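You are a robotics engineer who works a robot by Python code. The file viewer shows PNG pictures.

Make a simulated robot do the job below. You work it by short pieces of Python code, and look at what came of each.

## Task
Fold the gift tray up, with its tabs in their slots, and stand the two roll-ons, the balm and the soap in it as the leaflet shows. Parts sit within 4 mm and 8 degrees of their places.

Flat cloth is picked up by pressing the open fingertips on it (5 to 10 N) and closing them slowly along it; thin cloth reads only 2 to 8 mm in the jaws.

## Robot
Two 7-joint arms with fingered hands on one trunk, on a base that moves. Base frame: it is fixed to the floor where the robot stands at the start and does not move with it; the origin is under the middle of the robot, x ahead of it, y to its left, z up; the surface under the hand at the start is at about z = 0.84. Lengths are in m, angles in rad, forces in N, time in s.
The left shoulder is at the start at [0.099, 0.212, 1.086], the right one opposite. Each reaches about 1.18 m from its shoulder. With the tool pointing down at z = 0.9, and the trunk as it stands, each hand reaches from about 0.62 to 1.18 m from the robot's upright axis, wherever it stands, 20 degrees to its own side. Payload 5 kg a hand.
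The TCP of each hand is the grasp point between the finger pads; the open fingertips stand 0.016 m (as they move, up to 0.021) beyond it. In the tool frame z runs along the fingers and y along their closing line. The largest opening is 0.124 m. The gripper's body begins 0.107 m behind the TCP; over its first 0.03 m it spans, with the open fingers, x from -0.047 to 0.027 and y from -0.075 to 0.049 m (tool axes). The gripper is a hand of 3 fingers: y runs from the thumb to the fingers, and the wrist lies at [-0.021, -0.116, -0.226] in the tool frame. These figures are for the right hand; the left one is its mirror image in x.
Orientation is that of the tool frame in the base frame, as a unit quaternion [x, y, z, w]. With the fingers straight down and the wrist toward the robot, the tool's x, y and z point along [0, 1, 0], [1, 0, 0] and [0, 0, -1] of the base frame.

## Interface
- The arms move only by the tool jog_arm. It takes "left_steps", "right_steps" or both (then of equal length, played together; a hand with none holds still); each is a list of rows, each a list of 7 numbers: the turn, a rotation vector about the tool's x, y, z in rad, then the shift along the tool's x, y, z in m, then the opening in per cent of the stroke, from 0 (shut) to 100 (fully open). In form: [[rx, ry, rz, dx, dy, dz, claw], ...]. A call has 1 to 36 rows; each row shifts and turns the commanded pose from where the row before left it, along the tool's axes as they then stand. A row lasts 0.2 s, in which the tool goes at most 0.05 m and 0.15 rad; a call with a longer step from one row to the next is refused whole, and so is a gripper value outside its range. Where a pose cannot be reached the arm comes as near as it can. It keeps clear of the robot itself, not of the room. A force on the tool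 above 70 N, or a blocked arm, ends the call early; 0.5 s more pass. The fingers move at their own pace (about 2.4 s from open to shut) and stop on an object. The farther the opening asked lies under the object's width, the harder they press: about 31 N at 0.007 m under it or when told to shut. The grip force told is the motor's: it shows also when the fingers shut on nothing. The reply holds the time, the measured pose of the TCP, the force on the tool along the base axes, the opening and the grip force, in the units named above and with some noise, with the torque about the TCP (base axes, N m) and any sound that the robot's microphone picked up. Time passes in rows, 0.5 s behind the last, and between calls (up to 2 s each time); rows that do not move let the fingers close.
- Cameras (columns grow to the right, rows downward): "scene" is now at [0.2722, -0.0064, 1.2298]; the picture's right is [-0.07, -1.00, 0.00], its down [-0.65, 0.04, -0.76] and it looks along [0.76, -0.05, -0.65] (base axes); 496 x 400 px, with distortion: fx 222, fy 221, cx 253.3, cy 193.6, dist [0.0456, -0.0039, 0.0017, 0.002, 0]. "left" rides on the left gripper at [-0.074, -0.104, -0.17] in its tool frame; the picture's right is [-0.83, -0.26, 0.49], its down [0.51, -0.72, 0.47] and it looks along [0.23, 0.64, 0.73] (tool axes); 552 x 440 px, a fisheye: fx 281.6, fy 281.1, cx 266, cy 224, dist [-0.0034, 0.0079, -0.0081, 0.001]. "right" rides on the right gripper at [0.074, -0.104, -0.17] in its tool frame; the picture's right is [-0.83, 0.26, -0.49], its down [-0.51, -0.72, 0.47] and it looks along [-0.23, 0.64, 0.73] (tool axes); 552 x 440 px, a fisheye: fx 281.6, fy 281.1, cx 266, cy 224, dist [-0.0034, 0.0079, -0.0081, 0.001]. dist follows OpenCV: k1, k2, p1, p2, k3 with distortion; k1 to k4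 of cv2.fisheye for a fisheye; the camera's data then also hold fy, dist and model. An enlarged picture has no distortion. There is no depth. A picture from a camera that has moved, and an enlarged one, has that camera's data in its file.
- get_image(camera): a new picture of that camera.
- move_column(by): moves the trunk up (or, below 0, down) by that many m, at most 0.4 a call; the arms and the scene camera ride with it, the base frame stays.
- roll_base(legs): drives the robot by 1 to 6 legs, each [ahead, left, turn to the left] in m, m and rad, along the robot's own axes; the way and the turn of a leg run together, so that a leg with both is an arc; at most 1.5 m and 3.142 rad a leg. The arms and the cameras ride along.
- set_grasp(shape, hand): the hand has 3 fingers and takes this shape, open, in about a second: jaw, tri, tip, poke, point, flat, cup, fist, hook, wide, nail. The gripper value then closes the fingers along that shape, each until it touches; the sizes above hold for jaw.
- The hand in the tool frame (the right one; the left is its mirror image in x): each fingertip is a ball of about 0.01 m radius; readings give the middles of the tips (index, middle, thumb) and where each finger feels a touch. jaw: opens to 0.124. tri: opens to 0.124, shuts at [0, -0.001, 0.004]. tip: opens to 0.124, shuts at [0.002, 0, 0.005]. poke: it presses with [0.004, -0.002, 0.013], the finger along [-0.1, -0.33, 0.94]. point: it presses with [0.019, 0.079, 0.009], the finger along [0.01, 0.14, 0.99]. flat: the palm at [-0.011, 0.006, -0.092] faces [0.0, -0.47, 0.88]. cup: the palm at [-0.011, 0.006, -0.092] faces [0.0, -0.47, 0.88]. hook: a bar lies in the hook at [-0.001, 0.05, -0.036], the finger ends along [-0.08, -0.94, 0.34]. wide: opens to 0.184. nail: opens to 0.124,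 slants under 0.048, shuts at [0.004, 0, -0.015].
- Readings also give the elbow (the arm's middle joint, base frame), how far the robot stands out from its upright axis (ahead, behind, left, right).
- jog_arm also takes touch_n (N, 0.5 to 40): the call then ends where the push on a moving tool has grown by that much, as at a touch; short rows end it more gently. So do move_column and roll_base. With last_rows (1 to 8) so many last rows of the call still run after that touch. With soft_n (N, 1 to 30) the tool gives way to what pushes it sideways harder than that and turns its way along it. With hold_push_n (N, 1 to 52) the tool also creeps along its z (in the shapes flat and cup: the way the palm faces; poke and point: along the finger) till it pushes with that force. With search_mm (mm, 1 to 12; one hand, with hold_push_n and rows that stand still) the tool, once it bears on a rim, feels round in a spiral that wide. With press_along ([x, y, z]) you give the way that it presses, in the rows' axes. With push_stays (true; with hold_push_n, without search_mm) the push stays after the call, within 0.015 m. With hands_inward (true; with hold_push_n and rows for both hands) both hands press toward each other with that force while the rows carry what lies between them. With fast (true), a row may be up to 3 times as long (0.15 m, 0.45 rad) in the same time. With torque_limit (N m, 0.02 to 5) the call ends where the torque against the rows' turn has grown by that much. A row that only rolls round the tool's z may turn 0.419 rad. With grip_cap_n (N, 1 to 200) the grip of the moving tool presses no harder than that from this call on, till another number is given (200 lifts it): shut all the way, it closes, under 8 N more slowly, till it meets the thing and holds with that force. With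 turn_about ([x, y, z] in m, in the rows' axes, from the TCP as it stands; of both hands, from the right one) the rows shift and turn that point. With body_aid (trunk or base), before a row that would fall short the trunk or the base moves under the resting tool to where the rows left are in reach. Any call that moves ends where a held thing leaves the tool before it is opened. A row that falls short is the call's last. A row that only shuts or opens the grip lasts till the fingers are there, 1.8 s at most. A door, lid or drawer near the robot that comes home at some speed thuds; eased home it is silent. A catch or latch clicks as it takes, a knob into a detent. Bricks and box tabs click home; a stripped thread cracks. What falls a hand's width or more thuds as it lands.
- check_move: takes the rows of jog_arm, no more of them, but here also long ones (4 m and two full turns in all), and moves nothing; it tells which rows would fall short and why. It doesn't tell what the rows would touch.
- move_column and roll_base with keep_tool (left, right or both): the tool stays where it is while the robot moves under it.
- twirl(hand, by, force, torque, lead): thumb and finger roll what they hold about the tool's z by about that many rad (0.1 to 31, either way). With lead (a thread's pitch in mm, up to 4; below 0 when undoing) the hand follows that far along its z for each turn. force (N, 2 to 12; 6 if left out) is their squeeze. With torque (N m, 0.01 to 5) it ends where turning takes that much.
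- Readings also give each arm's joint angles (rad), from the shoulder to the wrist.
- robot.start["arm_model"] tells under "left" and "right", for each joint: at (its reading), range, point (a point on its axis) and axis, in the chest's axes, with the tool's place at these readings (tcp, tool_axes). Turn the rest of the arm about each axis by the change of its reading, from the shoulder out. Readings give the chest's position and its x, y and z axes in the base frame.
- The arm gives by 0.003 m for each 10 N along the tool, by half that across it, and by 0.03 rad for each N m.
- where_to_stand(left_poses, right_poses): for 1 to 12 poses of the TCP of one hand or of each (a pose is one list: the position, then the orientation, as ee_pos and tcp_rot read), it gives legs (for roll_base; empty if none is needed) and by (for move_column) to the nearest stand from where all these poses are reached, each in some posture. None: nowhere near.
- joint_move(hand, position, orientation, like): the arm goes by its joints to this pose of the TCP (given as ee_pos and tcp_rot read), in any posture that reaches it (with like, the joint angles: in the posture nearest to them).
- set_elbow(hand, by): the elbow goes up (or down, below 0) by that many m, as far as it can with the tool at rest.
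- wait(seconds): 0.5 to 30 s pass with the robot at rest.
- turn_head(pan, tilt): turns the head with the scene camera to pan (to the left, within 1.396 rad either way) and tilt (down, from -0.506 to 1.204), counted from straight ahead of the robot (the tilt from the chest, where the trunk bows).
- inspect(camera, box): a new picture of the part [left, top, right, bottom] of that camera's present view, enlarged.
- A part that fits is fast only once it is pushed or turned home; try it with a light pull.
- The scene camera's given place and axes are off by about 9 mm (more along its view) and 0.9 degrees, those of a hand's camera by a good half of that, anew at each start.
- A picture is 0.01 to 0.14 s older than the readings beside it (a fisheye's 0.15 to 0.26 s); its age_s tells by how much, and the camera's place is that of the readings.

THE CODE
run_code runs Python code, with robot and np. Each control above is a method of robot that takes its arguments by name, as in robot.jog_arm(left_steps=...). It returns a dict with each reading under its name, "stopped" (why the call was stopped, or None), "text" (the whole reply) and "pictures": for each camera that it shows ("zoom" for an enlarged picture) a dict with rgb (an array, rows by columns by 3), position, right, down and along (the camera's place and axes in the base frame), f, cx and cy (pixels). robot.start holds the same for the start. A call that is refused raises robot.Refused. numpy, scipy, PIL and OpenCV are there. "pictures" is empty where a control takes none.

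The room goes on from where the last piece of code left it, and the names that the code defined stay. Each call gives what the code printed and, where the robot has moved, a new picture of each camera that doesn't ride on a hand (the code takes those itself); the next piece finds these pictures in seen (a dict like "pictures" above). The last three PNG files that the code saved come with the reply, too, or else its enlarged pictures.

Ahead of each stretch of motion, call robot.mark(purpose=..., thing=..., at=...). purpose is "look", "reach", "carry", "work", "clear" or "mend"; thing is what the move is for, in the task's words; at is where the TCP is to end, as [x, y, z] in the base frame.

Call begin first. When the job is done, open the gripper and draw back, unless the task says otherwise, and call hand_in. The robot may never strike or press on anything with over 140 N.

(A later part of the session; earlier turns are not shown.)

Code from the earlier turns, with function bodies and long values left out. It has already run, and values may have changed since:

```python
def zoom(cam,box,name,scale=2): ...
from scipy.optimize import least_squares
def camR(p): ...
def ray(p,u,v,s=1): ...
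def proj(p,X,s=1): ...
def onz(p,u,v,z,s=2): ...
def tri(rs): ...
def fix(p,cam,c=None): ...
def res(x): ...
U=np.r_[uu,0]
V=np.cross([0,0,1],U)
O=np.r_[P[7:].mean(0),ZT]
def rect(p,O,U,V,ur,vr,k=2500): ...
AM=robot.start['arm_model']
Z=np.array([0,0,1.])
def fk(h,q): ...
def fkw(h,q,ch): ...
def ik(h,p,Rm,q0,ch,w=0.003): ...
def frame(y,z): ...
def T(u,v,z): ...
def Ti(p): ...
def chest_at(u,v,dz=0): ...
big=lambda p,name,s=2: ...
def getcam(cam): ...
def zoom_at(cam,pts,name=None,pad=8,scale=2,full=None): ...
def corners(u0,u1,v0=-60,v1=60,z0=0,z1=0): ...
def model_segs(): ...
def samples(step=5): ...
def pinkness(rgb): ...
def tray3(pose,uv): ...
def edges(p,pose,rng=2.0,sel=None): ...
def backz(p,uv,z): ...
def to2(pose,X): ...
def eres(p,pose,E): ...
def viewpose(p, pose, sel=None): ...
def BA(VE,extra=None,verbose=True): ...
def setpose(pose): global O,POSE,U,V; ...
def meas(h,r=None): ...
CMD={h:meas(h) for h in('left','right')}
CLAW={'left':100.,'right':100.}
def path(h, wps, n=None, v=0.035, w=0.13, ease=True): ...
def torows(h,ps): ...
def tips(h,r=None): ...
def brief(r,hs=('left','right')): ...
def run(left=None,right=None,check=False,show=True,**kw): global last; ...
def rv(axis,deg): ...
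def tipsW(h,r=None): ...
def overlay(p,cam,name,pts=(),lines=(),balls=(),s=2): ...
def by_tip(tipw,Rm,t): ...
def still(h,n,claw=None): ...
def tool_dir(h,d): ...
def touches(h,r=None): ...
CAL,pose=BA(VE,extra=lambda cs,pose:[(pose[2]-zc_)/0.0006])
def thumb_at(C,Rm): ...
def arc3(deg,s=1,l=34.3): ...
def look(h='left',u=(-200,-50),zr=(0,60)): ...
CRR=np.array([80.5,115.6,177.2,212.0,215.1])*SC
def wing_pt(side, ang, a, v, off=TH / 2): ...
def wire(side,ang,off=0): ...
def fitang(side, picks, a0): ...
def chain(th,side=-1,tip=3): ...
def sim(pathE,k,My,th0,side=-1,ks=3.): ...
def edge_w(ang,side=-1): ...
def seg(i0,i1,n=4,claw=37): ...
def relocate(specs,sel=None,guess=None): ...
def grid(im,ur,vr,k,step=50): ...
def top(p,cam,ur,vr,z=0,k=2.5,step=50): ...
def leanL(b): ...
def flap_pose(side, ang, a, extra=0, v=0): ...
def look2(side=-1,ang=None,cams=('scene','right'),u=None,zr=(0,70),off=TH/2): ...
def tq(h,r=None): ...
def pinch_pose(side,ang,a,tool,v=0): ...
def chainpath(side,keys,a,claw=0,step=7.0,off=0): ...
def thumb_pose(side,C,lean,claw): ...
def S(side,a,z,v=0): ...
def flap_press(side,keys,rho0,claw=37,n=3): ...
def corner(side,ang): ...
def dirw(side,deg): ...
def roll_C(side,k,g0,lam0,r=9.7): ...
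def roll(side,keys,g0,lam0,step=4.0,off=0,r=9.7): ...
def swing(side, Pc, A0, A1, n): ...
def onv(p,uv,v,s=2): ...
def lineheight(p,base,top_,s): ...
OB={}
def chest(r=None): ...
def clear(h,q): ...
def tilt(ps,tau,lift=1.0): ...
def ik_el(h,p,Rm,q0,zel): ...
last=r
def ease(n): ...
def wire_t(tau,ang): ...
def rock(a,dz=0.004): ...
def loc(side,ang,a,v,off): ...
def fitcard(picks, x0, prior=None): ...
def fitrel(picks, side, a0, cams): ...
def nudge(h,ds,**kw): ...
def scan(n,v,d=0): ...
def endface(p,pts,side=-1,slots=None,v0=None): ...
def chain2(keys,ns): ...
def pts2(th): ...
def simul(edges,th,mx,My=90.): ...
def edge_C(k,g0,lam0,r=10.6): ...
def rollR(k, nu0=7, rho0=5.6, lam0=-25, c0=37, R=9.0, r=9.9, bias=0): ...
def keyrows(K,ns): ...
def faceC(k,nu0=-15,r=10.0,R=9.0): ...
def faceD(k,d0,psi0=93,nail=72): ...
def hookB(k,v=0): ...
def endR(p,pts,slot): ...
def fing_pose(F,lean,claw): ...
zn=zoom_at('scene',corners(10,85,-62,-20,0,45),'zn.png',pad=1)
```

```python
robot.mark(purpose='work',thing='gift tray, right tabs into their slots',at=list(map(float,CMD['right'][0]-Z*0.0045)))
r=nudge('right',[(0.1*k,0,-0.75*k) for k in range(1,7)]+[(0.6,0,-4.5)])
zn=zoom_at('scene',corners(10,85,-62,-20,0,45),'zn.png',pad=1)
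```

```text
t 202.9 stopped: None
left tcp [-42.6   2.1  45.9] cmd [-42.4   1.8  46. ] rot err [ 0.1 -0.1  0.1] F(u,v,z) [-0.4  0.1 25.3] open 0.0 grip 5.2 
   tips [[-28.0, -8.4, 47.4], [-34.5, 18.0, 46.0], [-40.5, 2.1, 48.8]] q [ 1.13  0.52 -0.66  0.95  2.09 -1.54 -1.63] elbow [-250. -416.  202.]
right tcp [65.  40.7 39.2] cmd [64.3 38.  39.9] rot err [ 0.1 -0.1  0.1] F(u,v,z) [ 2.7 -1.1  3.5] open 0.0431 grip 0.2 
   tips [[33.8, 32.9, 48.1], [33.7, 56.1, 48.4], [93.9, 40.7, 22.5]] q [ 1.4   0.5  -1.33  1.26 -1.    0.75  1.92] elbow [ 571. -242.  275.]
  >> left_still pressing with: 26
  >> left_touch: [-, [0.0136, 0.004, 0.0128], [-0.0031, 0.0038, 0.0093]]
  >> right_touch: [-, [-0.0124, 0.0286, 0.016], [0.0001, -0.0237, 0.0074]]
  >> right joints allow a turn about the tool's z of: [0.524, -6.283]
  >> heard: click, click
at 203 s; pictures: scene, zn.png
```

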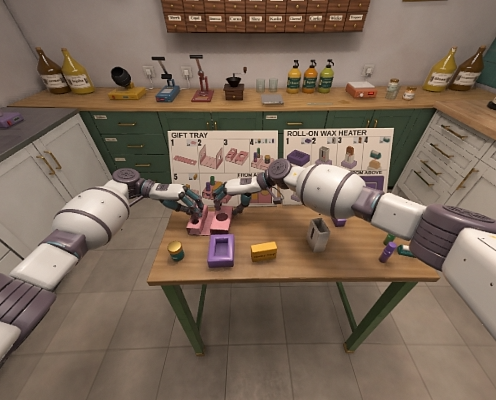

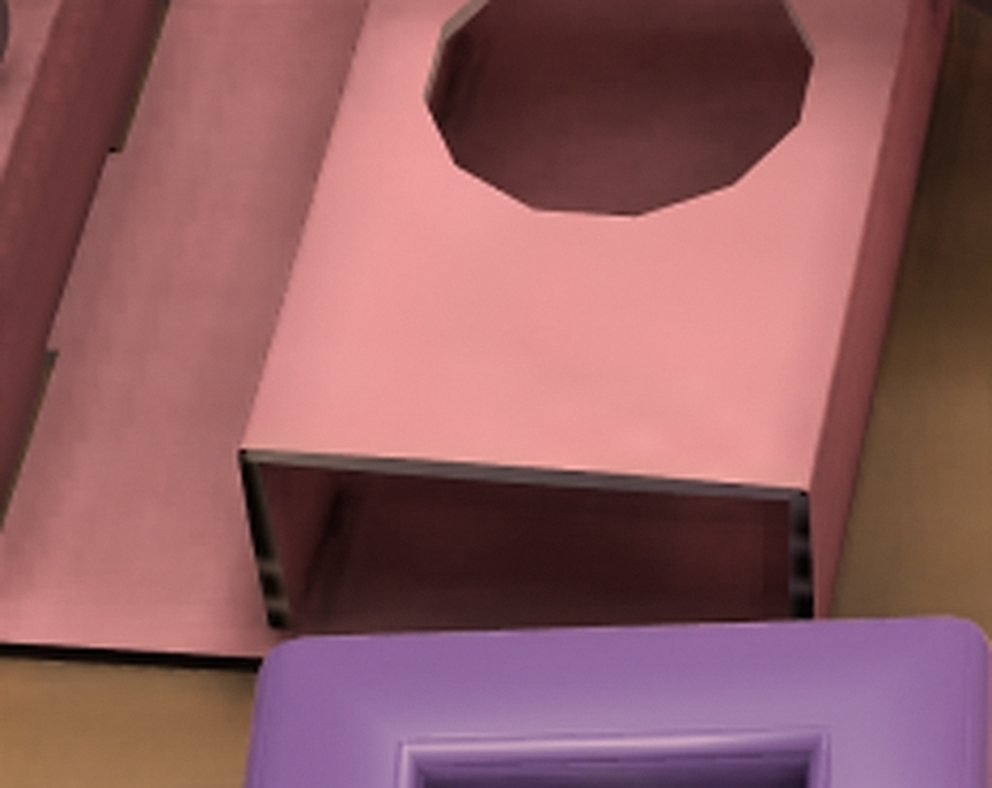

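```python
endR(zn,[(801,610),(798,498),(249,457),(280,627)],(302,549))
r=nudge('right',[(0.3,0,-0.8),(0.6,0,-1.6),(0.8,0,-2.4),(1.0,0,-3.0),(1.0,0,-3.0),(1.0,0,-3.0)])
zn=zoom_at('scene',corners(10,85,-62,-20,0,45),'zn.png',pad=1)
zl=zoom_at('scene',corners(-70,0,-62,-20,0,38),'zl.png',pad=1)
```

```text
du,dv 1.2 0.2 [[80.8, 13.9], [81.9, 33.4], [20.4, 35.1], [19.2, 1.7]] tab tip [19.1 -1.4] 
 wall by edge 86.8 by top 88.1 psi 178.4 th3 89.4 flap lean -2.1
t 204.4 stopped: None
left tcp [-42.6   2.1  45.8] cmd [-42.4   1.8  46. ] rot err [ 0.1 -0.1  0.1] F(u,v,z) [-0.3 -0.6 25.4] open 0.0 grip 5.4 
   tips [[-28.0, -8.4, 47.3], [-34.5, 18.0, 45.9], [-40.5, 2.1, 48.7]] q [ 1.13  0.52 -0.66  0.95  2.1  -1.54 -1.63] elbow [-250. -416.  202.]
right tcp [64.9 40.1 38.1] cmd [65.3 38.  36.9] rot err [ 0.3 -0.4  0. ] F(u,v,z) [-0.3 -0.3  4.4] open 0.0435 grip 0.1 
   tips [[33.7, 32.2, 47.2], [32.0, 56.3, 46.6], [93.7, 40.1, 21.3]] q [ 1.39  0.5  -1.33  1.26 -1.    0.75  1.92] elbow [ 578. -245.  275.]
  >> left_mean force: [0.71, 1.02, 25.38]
  >> left_still pressing with: 26
  >> left_touch: [-, [0.0157, 0.0046, 0.0131], [-0.0027, 0.003, 0.008]]
  >> right_mean force: [0.38, -0.61, 4.48]
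  >> right_touch: [-, [-0.0135, 0.0295, 0.0162], [-0.0001, -0.0227, 0.0068]]
  >> right joints allow a turn about the tool's z of: [0.524, -6.283]
at 204 s; pictures: scene, zn.png, zl.png
```

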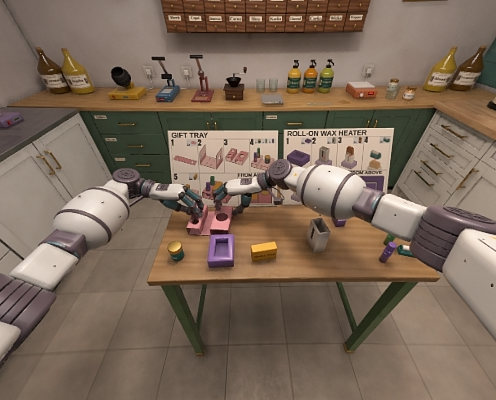

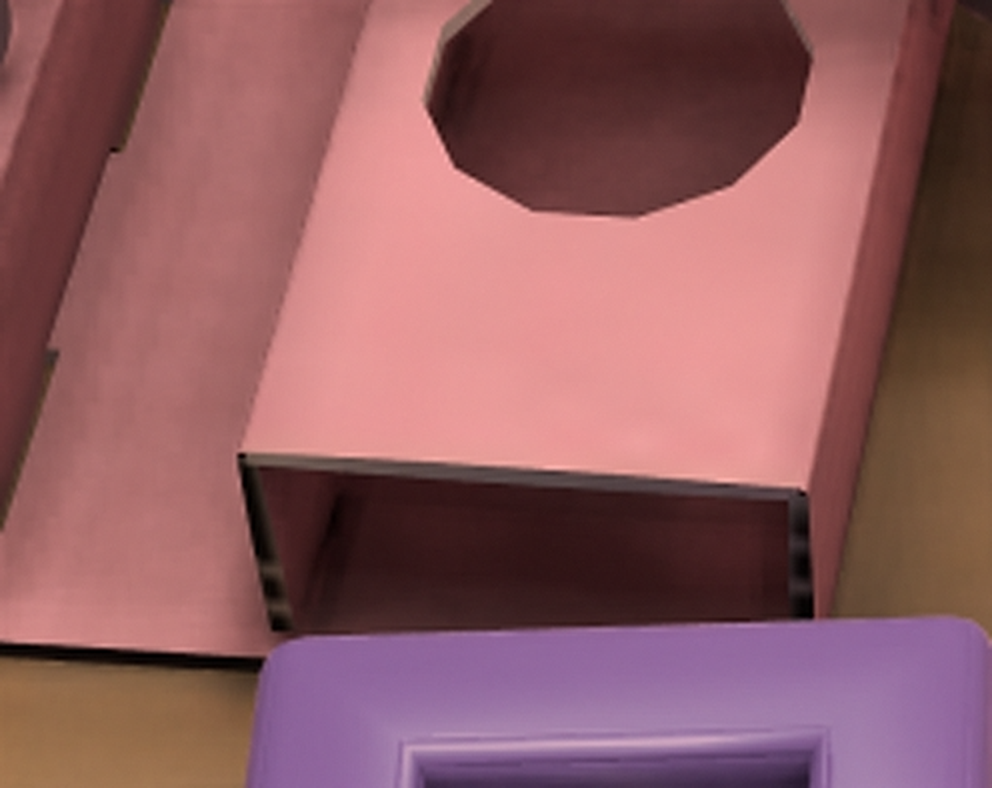

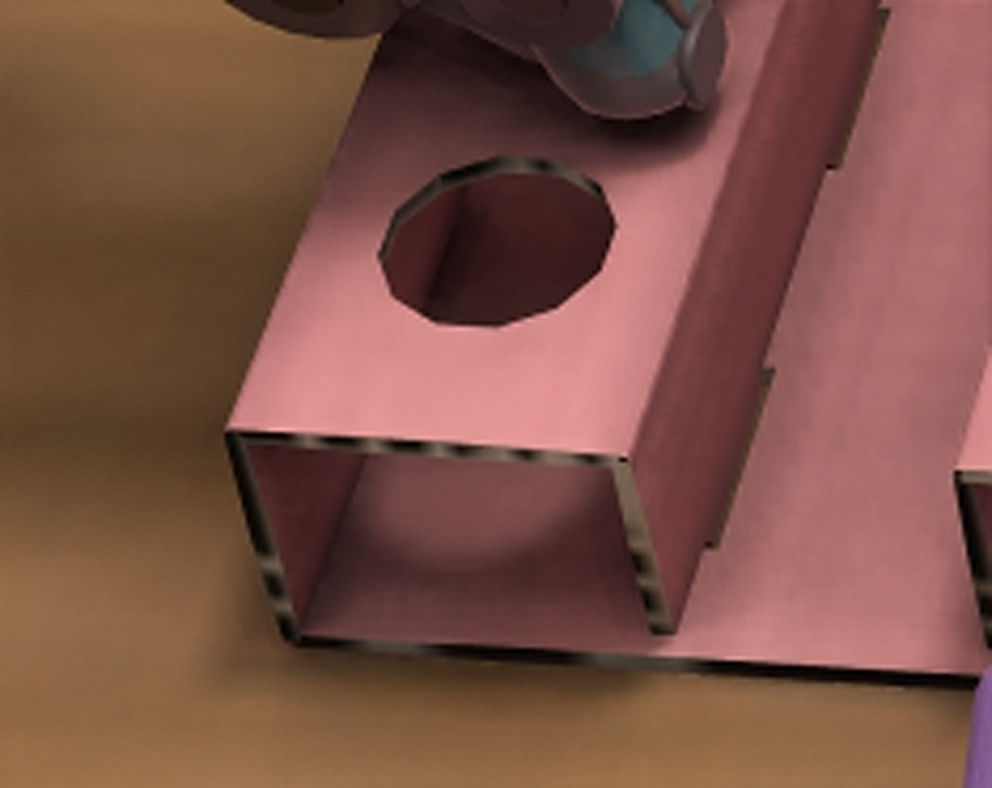

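```python
robot.mark(purpose='clear',thing='gift tray',at=list(map(float,CMD['right'][0]+Z*0.008)))
pl_,Rl_=CMD['left']; pr_,Rr_=CMD['right']
L_=[(pl_+Z*0.002*k,Rl_,CLAW['left']) for k in range(1,8)]
R_=[(pr_+Z*0.0013*k+U*0.0003*k,Rr_,CLAW['right']) for k in range(1,8)]
r=run(left=L_,right=R_)
zd=zoom_at('scene',corners(-70,95,-62,62,0,50),'zd.png',pad=2)
zn=zoom_at('scene',corners(10,85,-62,-20,0,45),'zn.png',pad=1)
zl=zoom_at('scene',corners(-70,0,-62,-20,0,38),'zl.png',pad=1)
```

```text
t 207.1 stopped: None
left tcp [-41.6   0.8  47. ] cmd [-42.4   1.8  60. ] rot err [1.  0.2 0.1] F(u,v,z) [0.3 1.2 2.3] open 0.0 grip 14.5 
   tips [[-30.1, -8.6, 47.5], [-35.1, 17.6, 45.6], [-41.4, 1.4, 48.2]] q [ 1.13  0.52 -0.66  0.98  2.09 -1.54 -1.6 ] elbow [-253. -418.  204.]
right tcp [67.2 38.5 42.2] cmd [67.4 38.  46. ] rot err [0.1 0.  0.1] F(u,v,z) [-0.8  0.2  0.3] open 0.0441 grip 0.0 
   tips [[36.0, 30.7, 51.1], [35.6, 54.2, 51.5], [96.1, 38.5, 25.6]] q [ 1.4   0.51 -1.34  1.28 -1.    0.74  1.94] elbow [ 578. -244.  276.]
  >> left joints allow a turn about the tool's z of: [1.396, -4.363]
  >> right joints allow a turn about the tool's z of: [0.524, -6.283]
at 208 s; pictures: scene, zd.png, zn.png, zl.png
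```

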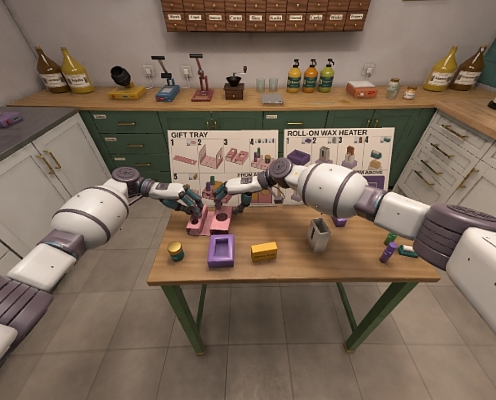

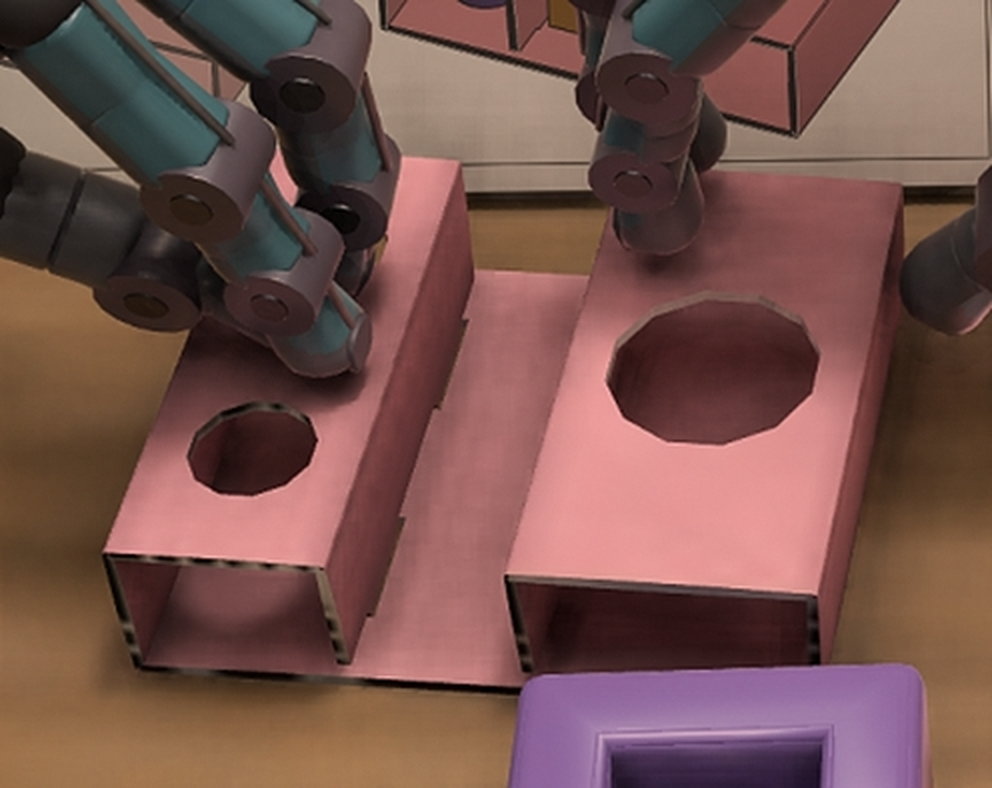

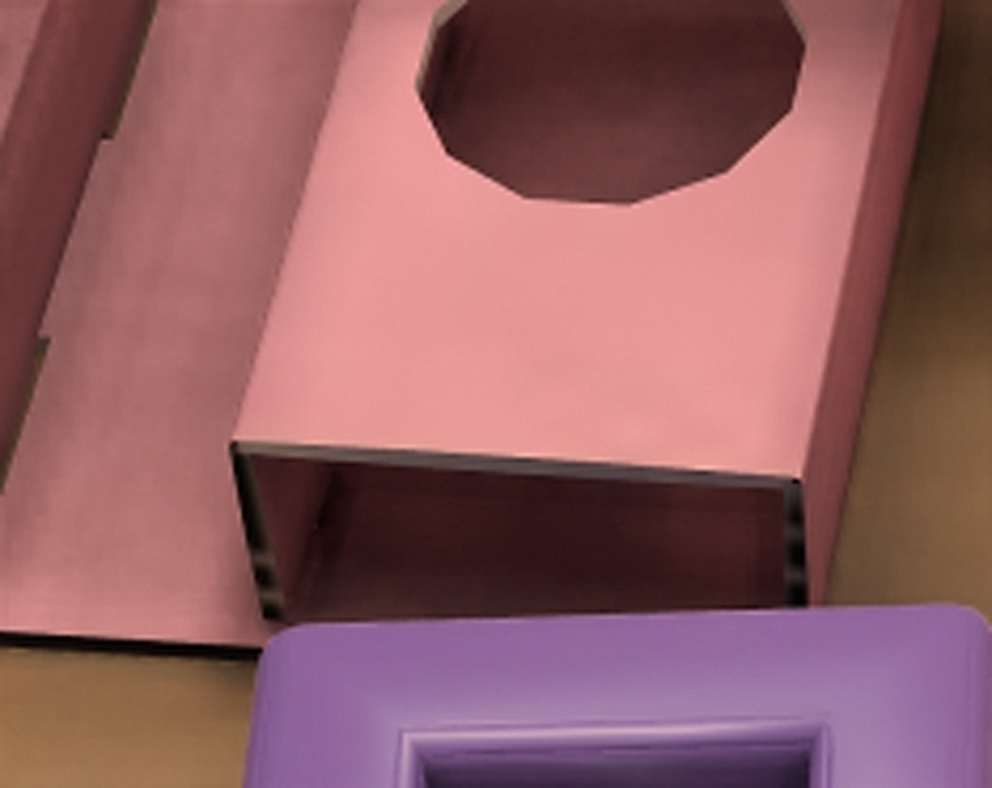

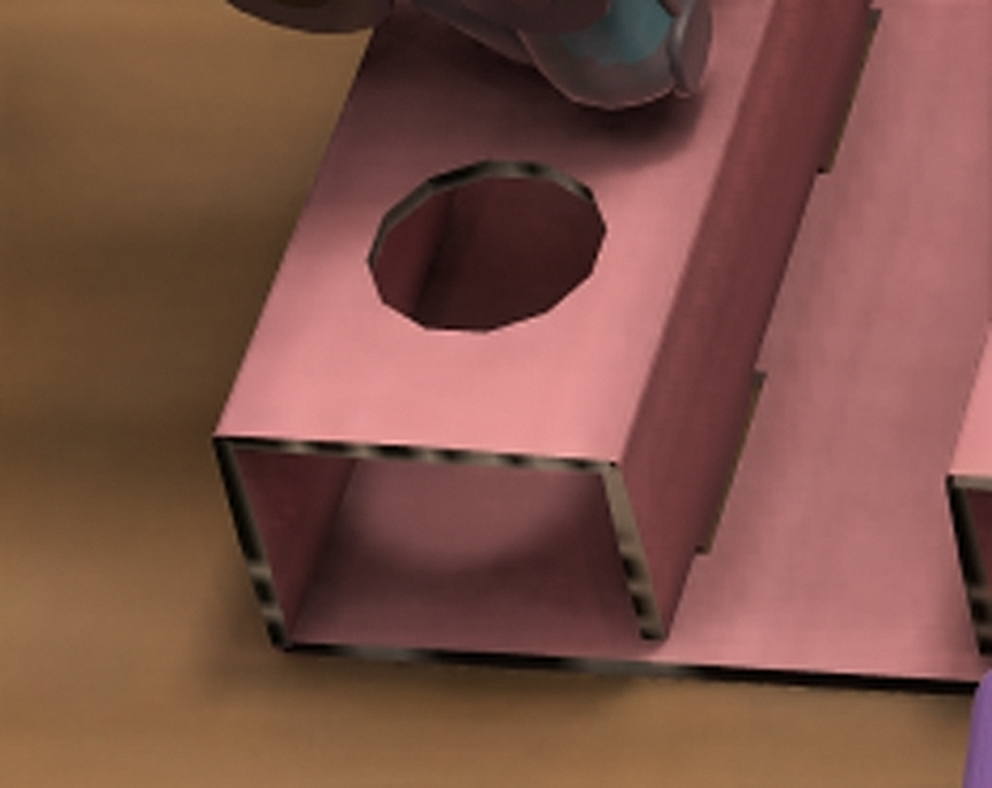

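```python
ps_=getcam('scene'); big(ps_,'sc.png',2)
z1=robot.inspect(camera='scene',box=[360,215,440,280])['pictures']['zoom']; big(z1,'z1.png',2)
z2=robot.inspect(camera='scene',box=[155,200,295,285])['pictures']['zoom']; big(z2,'z2.png',2)
print({k:(Ti(v[0]).round(),v[1]) for k,v in OB.items()}); print(O,U,V)
```

```text
{'purple': (array([ 593., -107.,   -2.]), np.float64(0.9187938060535965)), 'wax': (array([642.,  74.,  -2.]), np.float64(0.9513473314453675)), 'cap': (array([487.,  36.,  -2.]), np.float64(0.8882317361627363)), 'sleeve': (array([390., -72.,  -2.]), np.float64(0.9458434262847504)), 'green': (array([632., -38.,  76.]), np.float64(0.9187938060535965))}
[0.8138 0.2198 0.8429] [-0.4375 -0.8992  0.    ] [ 0.8992 -0.4375  0.    ]
at 208 s; pictures: sc.png, z1.png, z2.png
```

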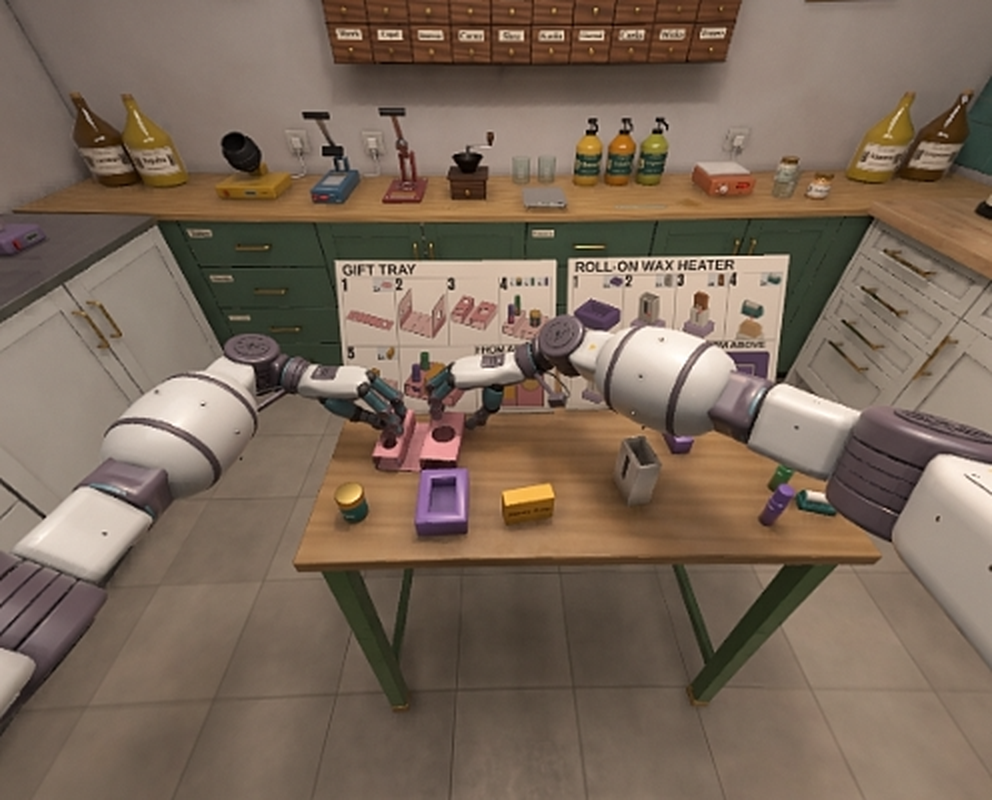

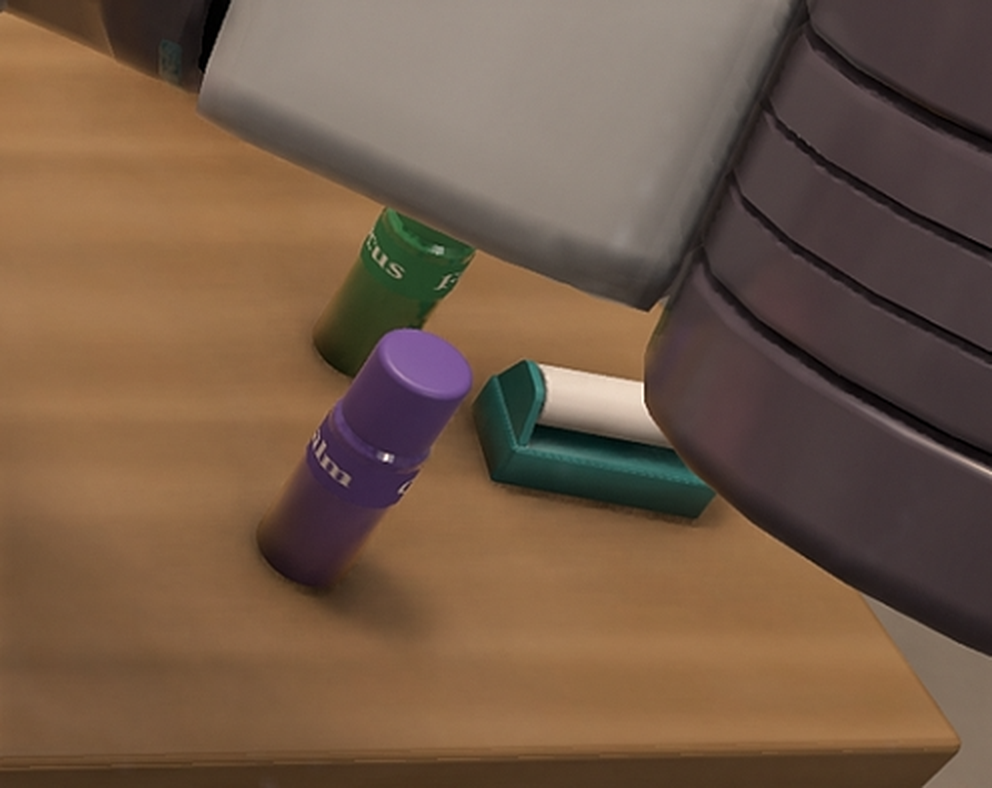

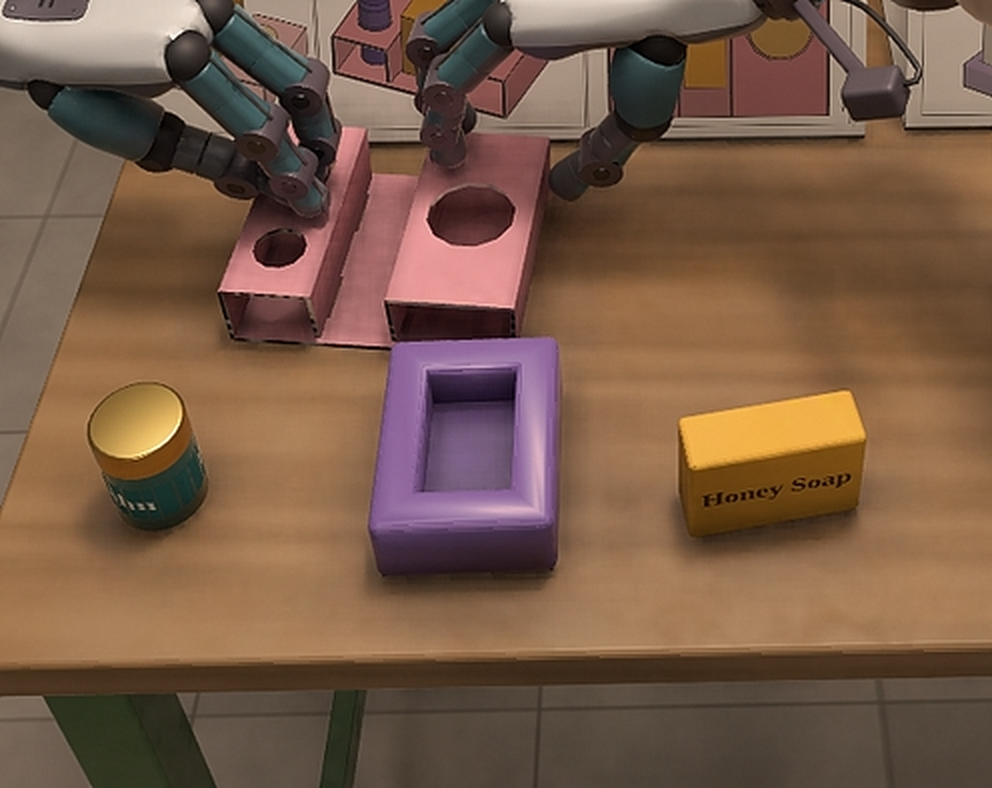

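```python
print(CAL)
ZT=-2.3
def rayT(p,cam,uv):
    o,d=ray(fix(p,cam),uv[0],uv[1],2); o_=Ti(o); d_=Ti(o+d*0.001)-o_; return o_,d_/np.linalg.norm(d_)
def fitcyl(obs,x0,z0=ZT,fixed={}):
    # x: u,v,r body,r cap,h ; obs: (pic,cam,kind,[uv])
    names=['u','v','r','rc','h']
    def f(x):
        res=[]
        for p,c,k,L in obs:
            for uv in L:
                o,d=rayT(p,c,uv)
                if k in('bot','top'):
                    z=z0 if k=='bot' else z0+x[4]; P=o+d*(z-o[2])/d[2]; res.append(np.hypot(P[0]-x[0],P[1]-x[1])-(x[2] if k=='bot' else x[3]))
                else:
                    n=np.array([-d[1],d[0]])/np.hypot(d[0],d[1]); res.append(abs(n@(x[:2]-o[:2]))-(x[2] if k=='side' else x[3]))
        return np.r_[res,0.002*(x-x0),[10*(x[names.index(k)]-v) for k,v in fixed.items()]]
    s=least_squares(f,np.array(x0,float)); n=sum(len(o[3]) for o in obs); print(dict(zip(names,s.x.round(1))),'res',s.fun[:n].round(1)); return s.x
def cylw(u,v,r,z0,z1,rc=None):
    t=np.linspace(0,2*np.pi,37); return [[T(u+rr*np.cos(a),v+rr*np.sin(a),z) for a in t] for rr,z in((r,z0),(rc or r,z1))]
PU=fitcyl([(z1,'scene','bot',[(257,537),(266,565),(285,580),(312,588),(335,578)]),(z1,'scene','top',[(378,352),(392,333),(420,329),(452,341),(472,378),(452,400),(410,395),(385,375)]),(z1,'scene','side',[(275,497),(300,462),(360,552),(385,512)]),(z1,'scene','cside',[(360,372),(445,422)])],[593,-107,11,10,78])
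GR=fitcyl([(z1,'scene','bot',[(313,335),(320,356),(335,369),(350,375)]),(z1,'scene','side',[(330,300),(350,272),(428,318)])],[632,-38,11,10,78],fixed={'r':PU[2]})
BA=fitcyl([(z2,'scene','bot',[(122,517),(140,527),(165,529),(190,519),(205,497)]),(z2,'scene','top',[(89,425),(105,394),(145,383),(178,396),(184,420),(165,450),(130,459),(100,449)]),(z2,'scene','side',[(108,492),(204,465)]),(z2,'scene','cside',[(94,460),(190,420)])],[-70,-145,20,20,56])
overlay(z1,'scene','z1.png',lines=cylw(*PU[:3],ZT,ZT+PU[4],PU[3])+cylw(*GR[:3],ZT,ZT+PU[4],PU[3]))
overlay(z2,'scene','z2.png',lines=cylw(*BA[:3],ZT,ZT+BA[4],BA[3])+wire(-1,[90,90,90])+wire(1,[90,90,90]))
q=fix(z1,'scene')
print('teal roller',[Ti(onz(q,*uv,O[2]-0.0023)).round() for uv in [(492,482),(697,518)]],[Ti(onz(q,*uv,O[2]+0.012)).round() for uv in [(474,410),(495,378),(516,448),(716,490)]],[Ti(onz(q,*uv,O[2]+0.028)).round() for uv in [(527,362)]])
print('table corner',Ti(onz(q,958,746,O[2]-0.0023)).round())
```

```text
{'scene': array([-0.0017,  0.0108, -0.0037, -0.0105,  0.0007, -0.0036]), 'left': array([-0.0016,  0.0043, -0.0034, -0.0041,  0.0069,  0.0015]), 'right': array([ 0.0009, -0.0074, -0.0002, -0.0012, -0.0053, -0.0037])}
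{'u': np.float64(590.1), 'v': np.float64(-113.9), 'r': np.float64(10.8), 'rc': np.float64(11.0), 'h': np.float64(83.0)} res [-0.5  0.1  0.1 -0.1 -0.7 -0.5 -0.9  0.3  1.3 -0.4 -0.3  1.   0.7  0.5  0.1  0.5 -0.  -0.6 -0.7]
{'u': np.float64(629.7), 'v': np.float64(-44.5), 'r': np.float64(10.8), 'rc': np.float64(10.0), 'h': np.float64(78.0)} res [-0.2  0.2  0.2 -0.4  0.4 -0.2  0.2]
{'u': np.float64(-69.5), 'v': np.float64(-148.6), 'r': np.float64(20.7), 'rc': np.float64(20.9), 'h': np.float64(54.7)} res [-0.1 -1.  -0.   1.  -0.4 -0.6  1.7 -0.7 -0.9  0.1  1.8 -0.6 -1.8  0.9 -0.3  1.   0.1]
teal roller [array([651., -87.,  -2.]), array([702., -95.,  -2.])] [array([646., -75.,  12.]), array([656., -63.,  12.]), array([652., -86.,  12.]), array([700., -96.,  12.])] [array([655., -70.,  28.])]
table corner [ 736. -159.   -2.]
at 208 s; pictures: z1.png, z2.png
```

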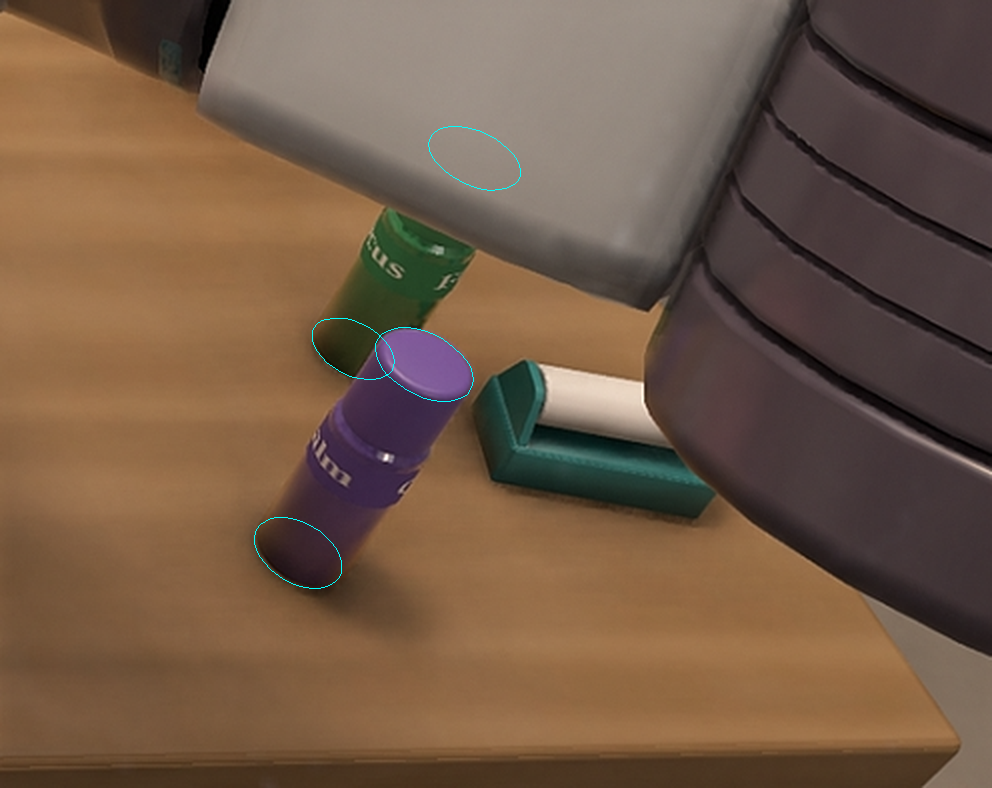

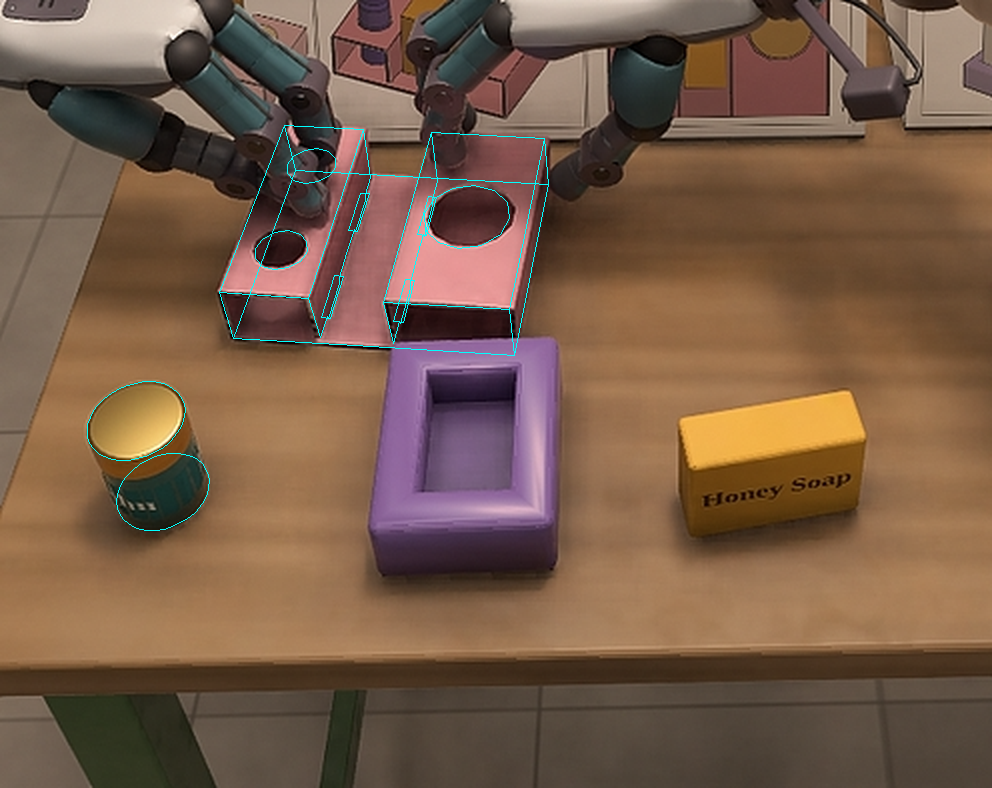

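```python
print(np.round(AM['right']['range'],2).tolist()); print(np.round(AM['left']['range'],2).tolist())
print('chest',Ti(chest()[0]).round(),'cam',Ti(ps_['position']).round())
def Rdown(phi): # y of the tool turned phi deg ccw from +V
    a=np.radians(phi); return frame(V*np.cos(a)-U*np.sin(a),-Z)
def margin(h,q):
    rg=np.array(AM[h]['range']); return np.minimum(q-rg[:,0],rg[:,1]-q)
qr=np.array(last['right_joint angles'])
for name,P in (('green',(630,-44,72)),('green up',(630,-44,200)),('purple',(590,-114,72)),('far',(-40,30,72)),('far up',(-40,30,200)),('near',(-40,-30,72))):
    q0=qr.copy()
    for phi in (90,70,50,30,10,-10):
        q,e=ik('right',T(*P),Rdown(phi),q0,chest()); q0=q
        print(name,phi,'err',round(e*1000,1),q.round(2),'minmargin',margin('right',q).min().round(2),'el',Ti(fkw('right',q,chest())[2][3]).round())
```

```text
[[-1.15, 2.97], [-0.4, 2.57], [-2.57, 2.57], [0.03, 2.51], [-2.86, 2.86], [-2.01, 2.01], [-3.0, 3.0]]
[[-1.15, 2.97], [-0.4, 2.57], [-2.57, 2.57], [0.03, 2.51], [-2.86, 2.86], [-2.01, 2.01], [-3.0, 3.0]]
chest [ 221. -700.  483.] cam [ 206. -540.  640.]
green 90 err 0.0 [ 1.42  1.28 -1.34  1.48 -1.02  1.18  1.69] minmargin 0.83 el [ 852. -439.  407.]
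green 70 err 0.0 [ 1.4   1.37 -1.36  1.6  -1.08  0.93  2.02] minmargin 0.91 el [ 869. -471.  421.]
green 50 err 0.1 [ 1.4   1.43 -1.4   1.72 -1.29  0.71  2.48] minmargin 0.52 el [ 880. -497.  434.]
green 30 err 0.5 [ 0.36  1.14 -0.06  1.84 -1.91  1.02  3.  ] minmargin 0.0 el [ 851. -551.  274.]
green 10 err 0.1 [ 0.45  0.5   0.35  1.93 -2.52  1.54  3.  ] minmargin 0.0 el [ 655. -535.   71.]
green -10 err 16.4 [ 0.55  0.23  0.5   1.98 -2.86  1.64  3.  ] minmargin 0.0 el [ 533. -504.   33.]
green up 90 err 0.0 [ 1.56  1.33 -1.26  1.55 -1.03  1.35  1.84] minmargin 0.66 el [ 861. -450.  439.]
green up 70 err 0.0 [ 1.54  1.42 -1.28  1.67 -1.11  1.11  2.17] minmargin 0.84 el [ 877. -486.  450.]
green up 50 err 0.1 [ 1.54  1.49 -1.3   1.79 -1.3   0.92  2.59] minmargin 0.41 el [ 888. -516.  460.]
green up 30 err 13.2 [ 1.85  1.53 -1.64  1.87 -1.49  0.81  3.  ] minmargin 0.0 el [ 893. -533.  472.]
green up 10 err 70.1 [ 2.71  1.51 -2.57  1.8  -1.31  0.71  3.  ] minmargin 0.0 el [ 892. -532.  492.]
green up -10 err 126.5 [ 2.65  1.5  -2.57  1.72 -1.13  0.63  3.  ] minmargin 0.0 el [ 891. -528.  492.]
purple 90 err 0.0 [ 1.38  1.39 -1.36  1.74 -1.05  1.06  1.8 ] minmargin 0.78 el [ 874. -482.  424.]
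purple 70 err 0.0 [ 1.37  1.47 -1.39  1.84 -1.16  0.81  2.15] minmargin 0.67 el [ 886. -513.  440.]
purple 50 err 0.1 [ 1.35  1.52 -1.41  1.95 -1.45  0.62  2.67] minmargin 0.33 el [ 893. -536.  452.]
purple 30 err 27.7 [ 1.33  1.56 -1.42  1.97 -1.57  0.52  3.  ] minmargin 0.0 el [ 896. -550.  459.]
purple 10 err 0.2 [-0.45  2.52 -0.3   2.14 -0.5  -0.48  2.91] minmargin 0.05 el [ 673. -325.  727.]
purple -10 err 0.1 [-0.47  2.57 -0.24  2.19 -0.   -0.6   2.8 ] minmargin 0.0 el [ 651. -311.  729.]
far 90 err 0.1 [ 1.69  0.24 -1.63  1.17 -1.32  0.84  2.48] minmargin 0.52 el [ 443. -183.  380.]
far 70 err 0.3 [ 2.02  0.17 -2.19  1.32 -1.17  0.39  3.  ] minmargin 0.0 el [ 416. -174.  513.]
far 50 err 23.1 [ 2.21 -0.01 -2.57  1.35 -0.59  0.13  3.  ] minmargin 0.0 el [ 338. -196.  595.]
far 30 err 68.0 [ 2.19  0.03 -2.57  1.37 -0.36  0.06  3.  ] minmargin 0.0 el [ 358. -191.  586.]
far 10 err 0.3 [ 2.27 -0.16 -2.57  1.45  1.26 -0.61  1.9 ] minmargin 0.0 el [ 271. -222.  619.]
far -10 err 0.0 [ 2.25 -0.22 -2.54  1.38  1.44 -0.83  2.04] minmargin 0.02 el [ 244. -229.  608.]
far up 90 err 0.1 [ 1.84  0.27 -1.59  1.25 -1.28  0.95  2.57] minmargin 0.43 el [ 456. -174.  449.]
far up 70 err 0.3 [ 2.18  0.21 -2.14  1.39 -1.08  0.51  3.  ] minmargin 0.0 el [ 436. -187.  593.]
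far up 50 err 16.5 [ 2.43 -0.01 -2.57  1.45 -0.48  0.21  3.  ] minmargin 0.0 el [ 343. -234.  695.]
far up 30 err 66.2 [ 2.41  0.03 -2.57  1.46 -0.28  0.15  3.  ] minmargin 0.0 el [ 364. -225.  686.]
far up 10 err 0.3 [ 2.4  -0.04 -2.39  1.53  1.41 -0.74  1.67] minmargin 0.18 el [ 328. -232.  684.]
far up -10 err 0.0 [ 2.4  -0.12 -2.39  1.46  1.54 -0.94  1.89] minmargin 0.17 el [ 289. -241.  681.]
near 90 err 0.1 [ 1.69  0.3  -1.64  1.38 -1.47  0.81  2.67] minmargin 0.33 el [ 474. -185.  377.]
near 70 err 0.3 [ 2.22  0.04 -2.48  1.51 -0.89  0.12  3.  ] minmargin 0.0 el [ 363. -194.  602.]
near 50 err 35.2 [ 2.25 -0.   -2.57  1.5  -0.56  0.06  3.  ] minmargin 0.0 el [ 346. -201.  616.]
near 30 err 0.4 [ 2.32 -0.11 -2.57  1.63  0.93 -0.45  1.94] minmargin 0.0 el [ 294. -223.  643.]
near 10 err 0.0 [ 2.32 -0.18 -2.54  1.61  1.15 -0.67  2.08] minmargin 0.02 el [ 266. -232.  641.]
near -10 err 0.0 [ 2.29 -0.23 -2.51  1.54  1.37 -0.87  2.2 ] minmargin 0.06 el [ 241. -238.  629.]
at 208 s; pictures: none, as the robot has not moved
```

```python
ql=np.array(last['left_joint angles'])
for name,P,phis in (('wait',(-150,-170,130),(-90,-70,-50,-30)),('balm',(-69.5,-148.6,47),(-90,-70,-50,-30,-10)),('big',(49,0,49),(-90,-70,-50,-30,-10)),('soap',(215,-128,40),(-90,-76)),('chan',(0,0,40),(-76,-50,-25,0)),('chan up',(0,0,130),(-76,-50,-25,0))):
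    q0=ql.copy()
    for phi in phis:
        q,e=ik('left',T(*P),Rdown(phi),q0,chest()); q0=q
        print(name,phi,'err',round(e*1000,1),q.round(2),'minmargin',margin('left',q).min().round(2),'el',Ti(fkw('left',q,chest())[2][3]).round())
zs=robot.inspect(camera='scene',box=[244,234,284,268])['pictures']['zoom']; big(zs,'zs.png',2)
```

```text
wait -90 err 0.1 [ 1.04  1.   -0.68  1.78  1.77 -1.49 -1.14] minmargin 0.52 el [-406. -563.  286.]
wait -70 err 0.0 [ 0.96  1.08 -0.64  1.88  1.67 -1.28 -0.81] minmargin 0.63 el [-422. -600.  296.]
wait -50 err 0.0 [ 0.88  1.14 -0.61  1.99  1.48 -1.11 -0.42] minmargin 0.52 el [-433. -630.  307.]
wait -30 err 0.1 [ 0.81  1.16 -0.57  2.1   1.2  -1.06  0.05] minmargin 0.42 el [-436. -647.  307.]
balm -90 err 0.1 [ 1.    0.85 -0.76  1.74  1.61 -1.4  -1.1 ] minmargin 0.61 el [-363. -531.  231.]
balm -70 err 0.0 [ 0.91  0.91 -0.71  1.85  1.47 -1.22 -0.75] minmargin 0.66 el [-377. -566.  230.]
balm -50 err 0.0 [ 0.82  0.93 -0.65  1.96  1.24 -1.11 -0.34] minmargin 0.55 el [-382. -594.  223.]
balm -30 err 0.0 [ 0.72  0.9  -0.58  2.06  0.93 -1.13  0.1 ] minmargin 0.46 el [-372. -613.  201.]
balm -10 err 0.0 [ 0.66  0.83 -0.53  2.13  0.63 -1.28  0.48] minmargin 0.38 el [-348. -619.  169.]
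big -90 err 0.1 [ 1.25  0.5  -0.91  1.35  1.53 -1.41 -1.1 ] minmargin 0.6 el [-244. -383.  233.]
big -70 err 0.0 [ 1.18  0.56 -0.87  1.5   1.37 -1.25 -0.72] minmargin 0.76 el [-264. -412.  217.]
big -50 err 0.0 [ 1.11  0.58 -0.83  1.62  1.12 -1.17 -0.3 ] minmargin 0.84 el [-271. -436.  199.]
big -30 err 0.0 [ 1.04  0.56 -0.79  1.72  0.81 -1.2   0.12] minmargin 0.79 el [-262. -452.  176.]
big -10 err 0.0 [ 0.98  0.51 -0.75  1.79  0.53 -1.33  0.49] minmargin 0.67 el [-239. -458.  152.]
soap -90 err 0.1 [ 1.06  0.41 -0.91  1.75  1.27 -1.39 -0.72] minmargin 0.62 el [-197. -418.  157.]
soap -76 err 0.0 [ 1.    0.42 -0.88  1.83  1.11 -1.33 -0.47] minmargin 0.68 el [-202. -438.  142.]
chan -76 err 0.1 [ 1.18  0.58 -0.84  1.42  1.45 -1.31 -0.93] minmargin 0.69 el [-275. -419.  222.]
chan -50 err 0.1 [ 1.07  0.62 -0.78  1.6   1.16 -1.17 -0.4 ] minmargin 0.84 el [-288. -455.  199.]
chan -25 err 0.1 [ 0.98  0.59 -0.71  1.72  0.79 -1.2   0.13] minmargin 0.79 el [-274. -476.  168.]
chan 0 err 0.0 [ 0.92  0.51 -0.67  1.79  0.43 -1.38  0.57] minmargin 0.63 el [-241. -479.  138.]
chan up -76 err 0.1 [ 1.26  0.61 -0.81  1.49  1.49 -1.4  -0.83] minmargin 0.6 el [-287. -404.  254.]
chan up -50 err 0.0 [ 1.18  0.65 -0.77  1.67  1.22 -1.27 -0.31] minmargin 0.73 el [-301. -435.  235.]
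chan up -25 err 0.0 [ 1.1   0.63 -0.72  1.79  0.87 -1.31  0.2 ] minmargin 0.69 el [-294. -449.  211.]
chan up 0 err 0.0 [ 1.07  0.57 -0.71  1.86  0.55 -1.5   0.64] minmargin 0.51 el [-267. -444.  188.]
at 208 s; pictures: zs.png
```

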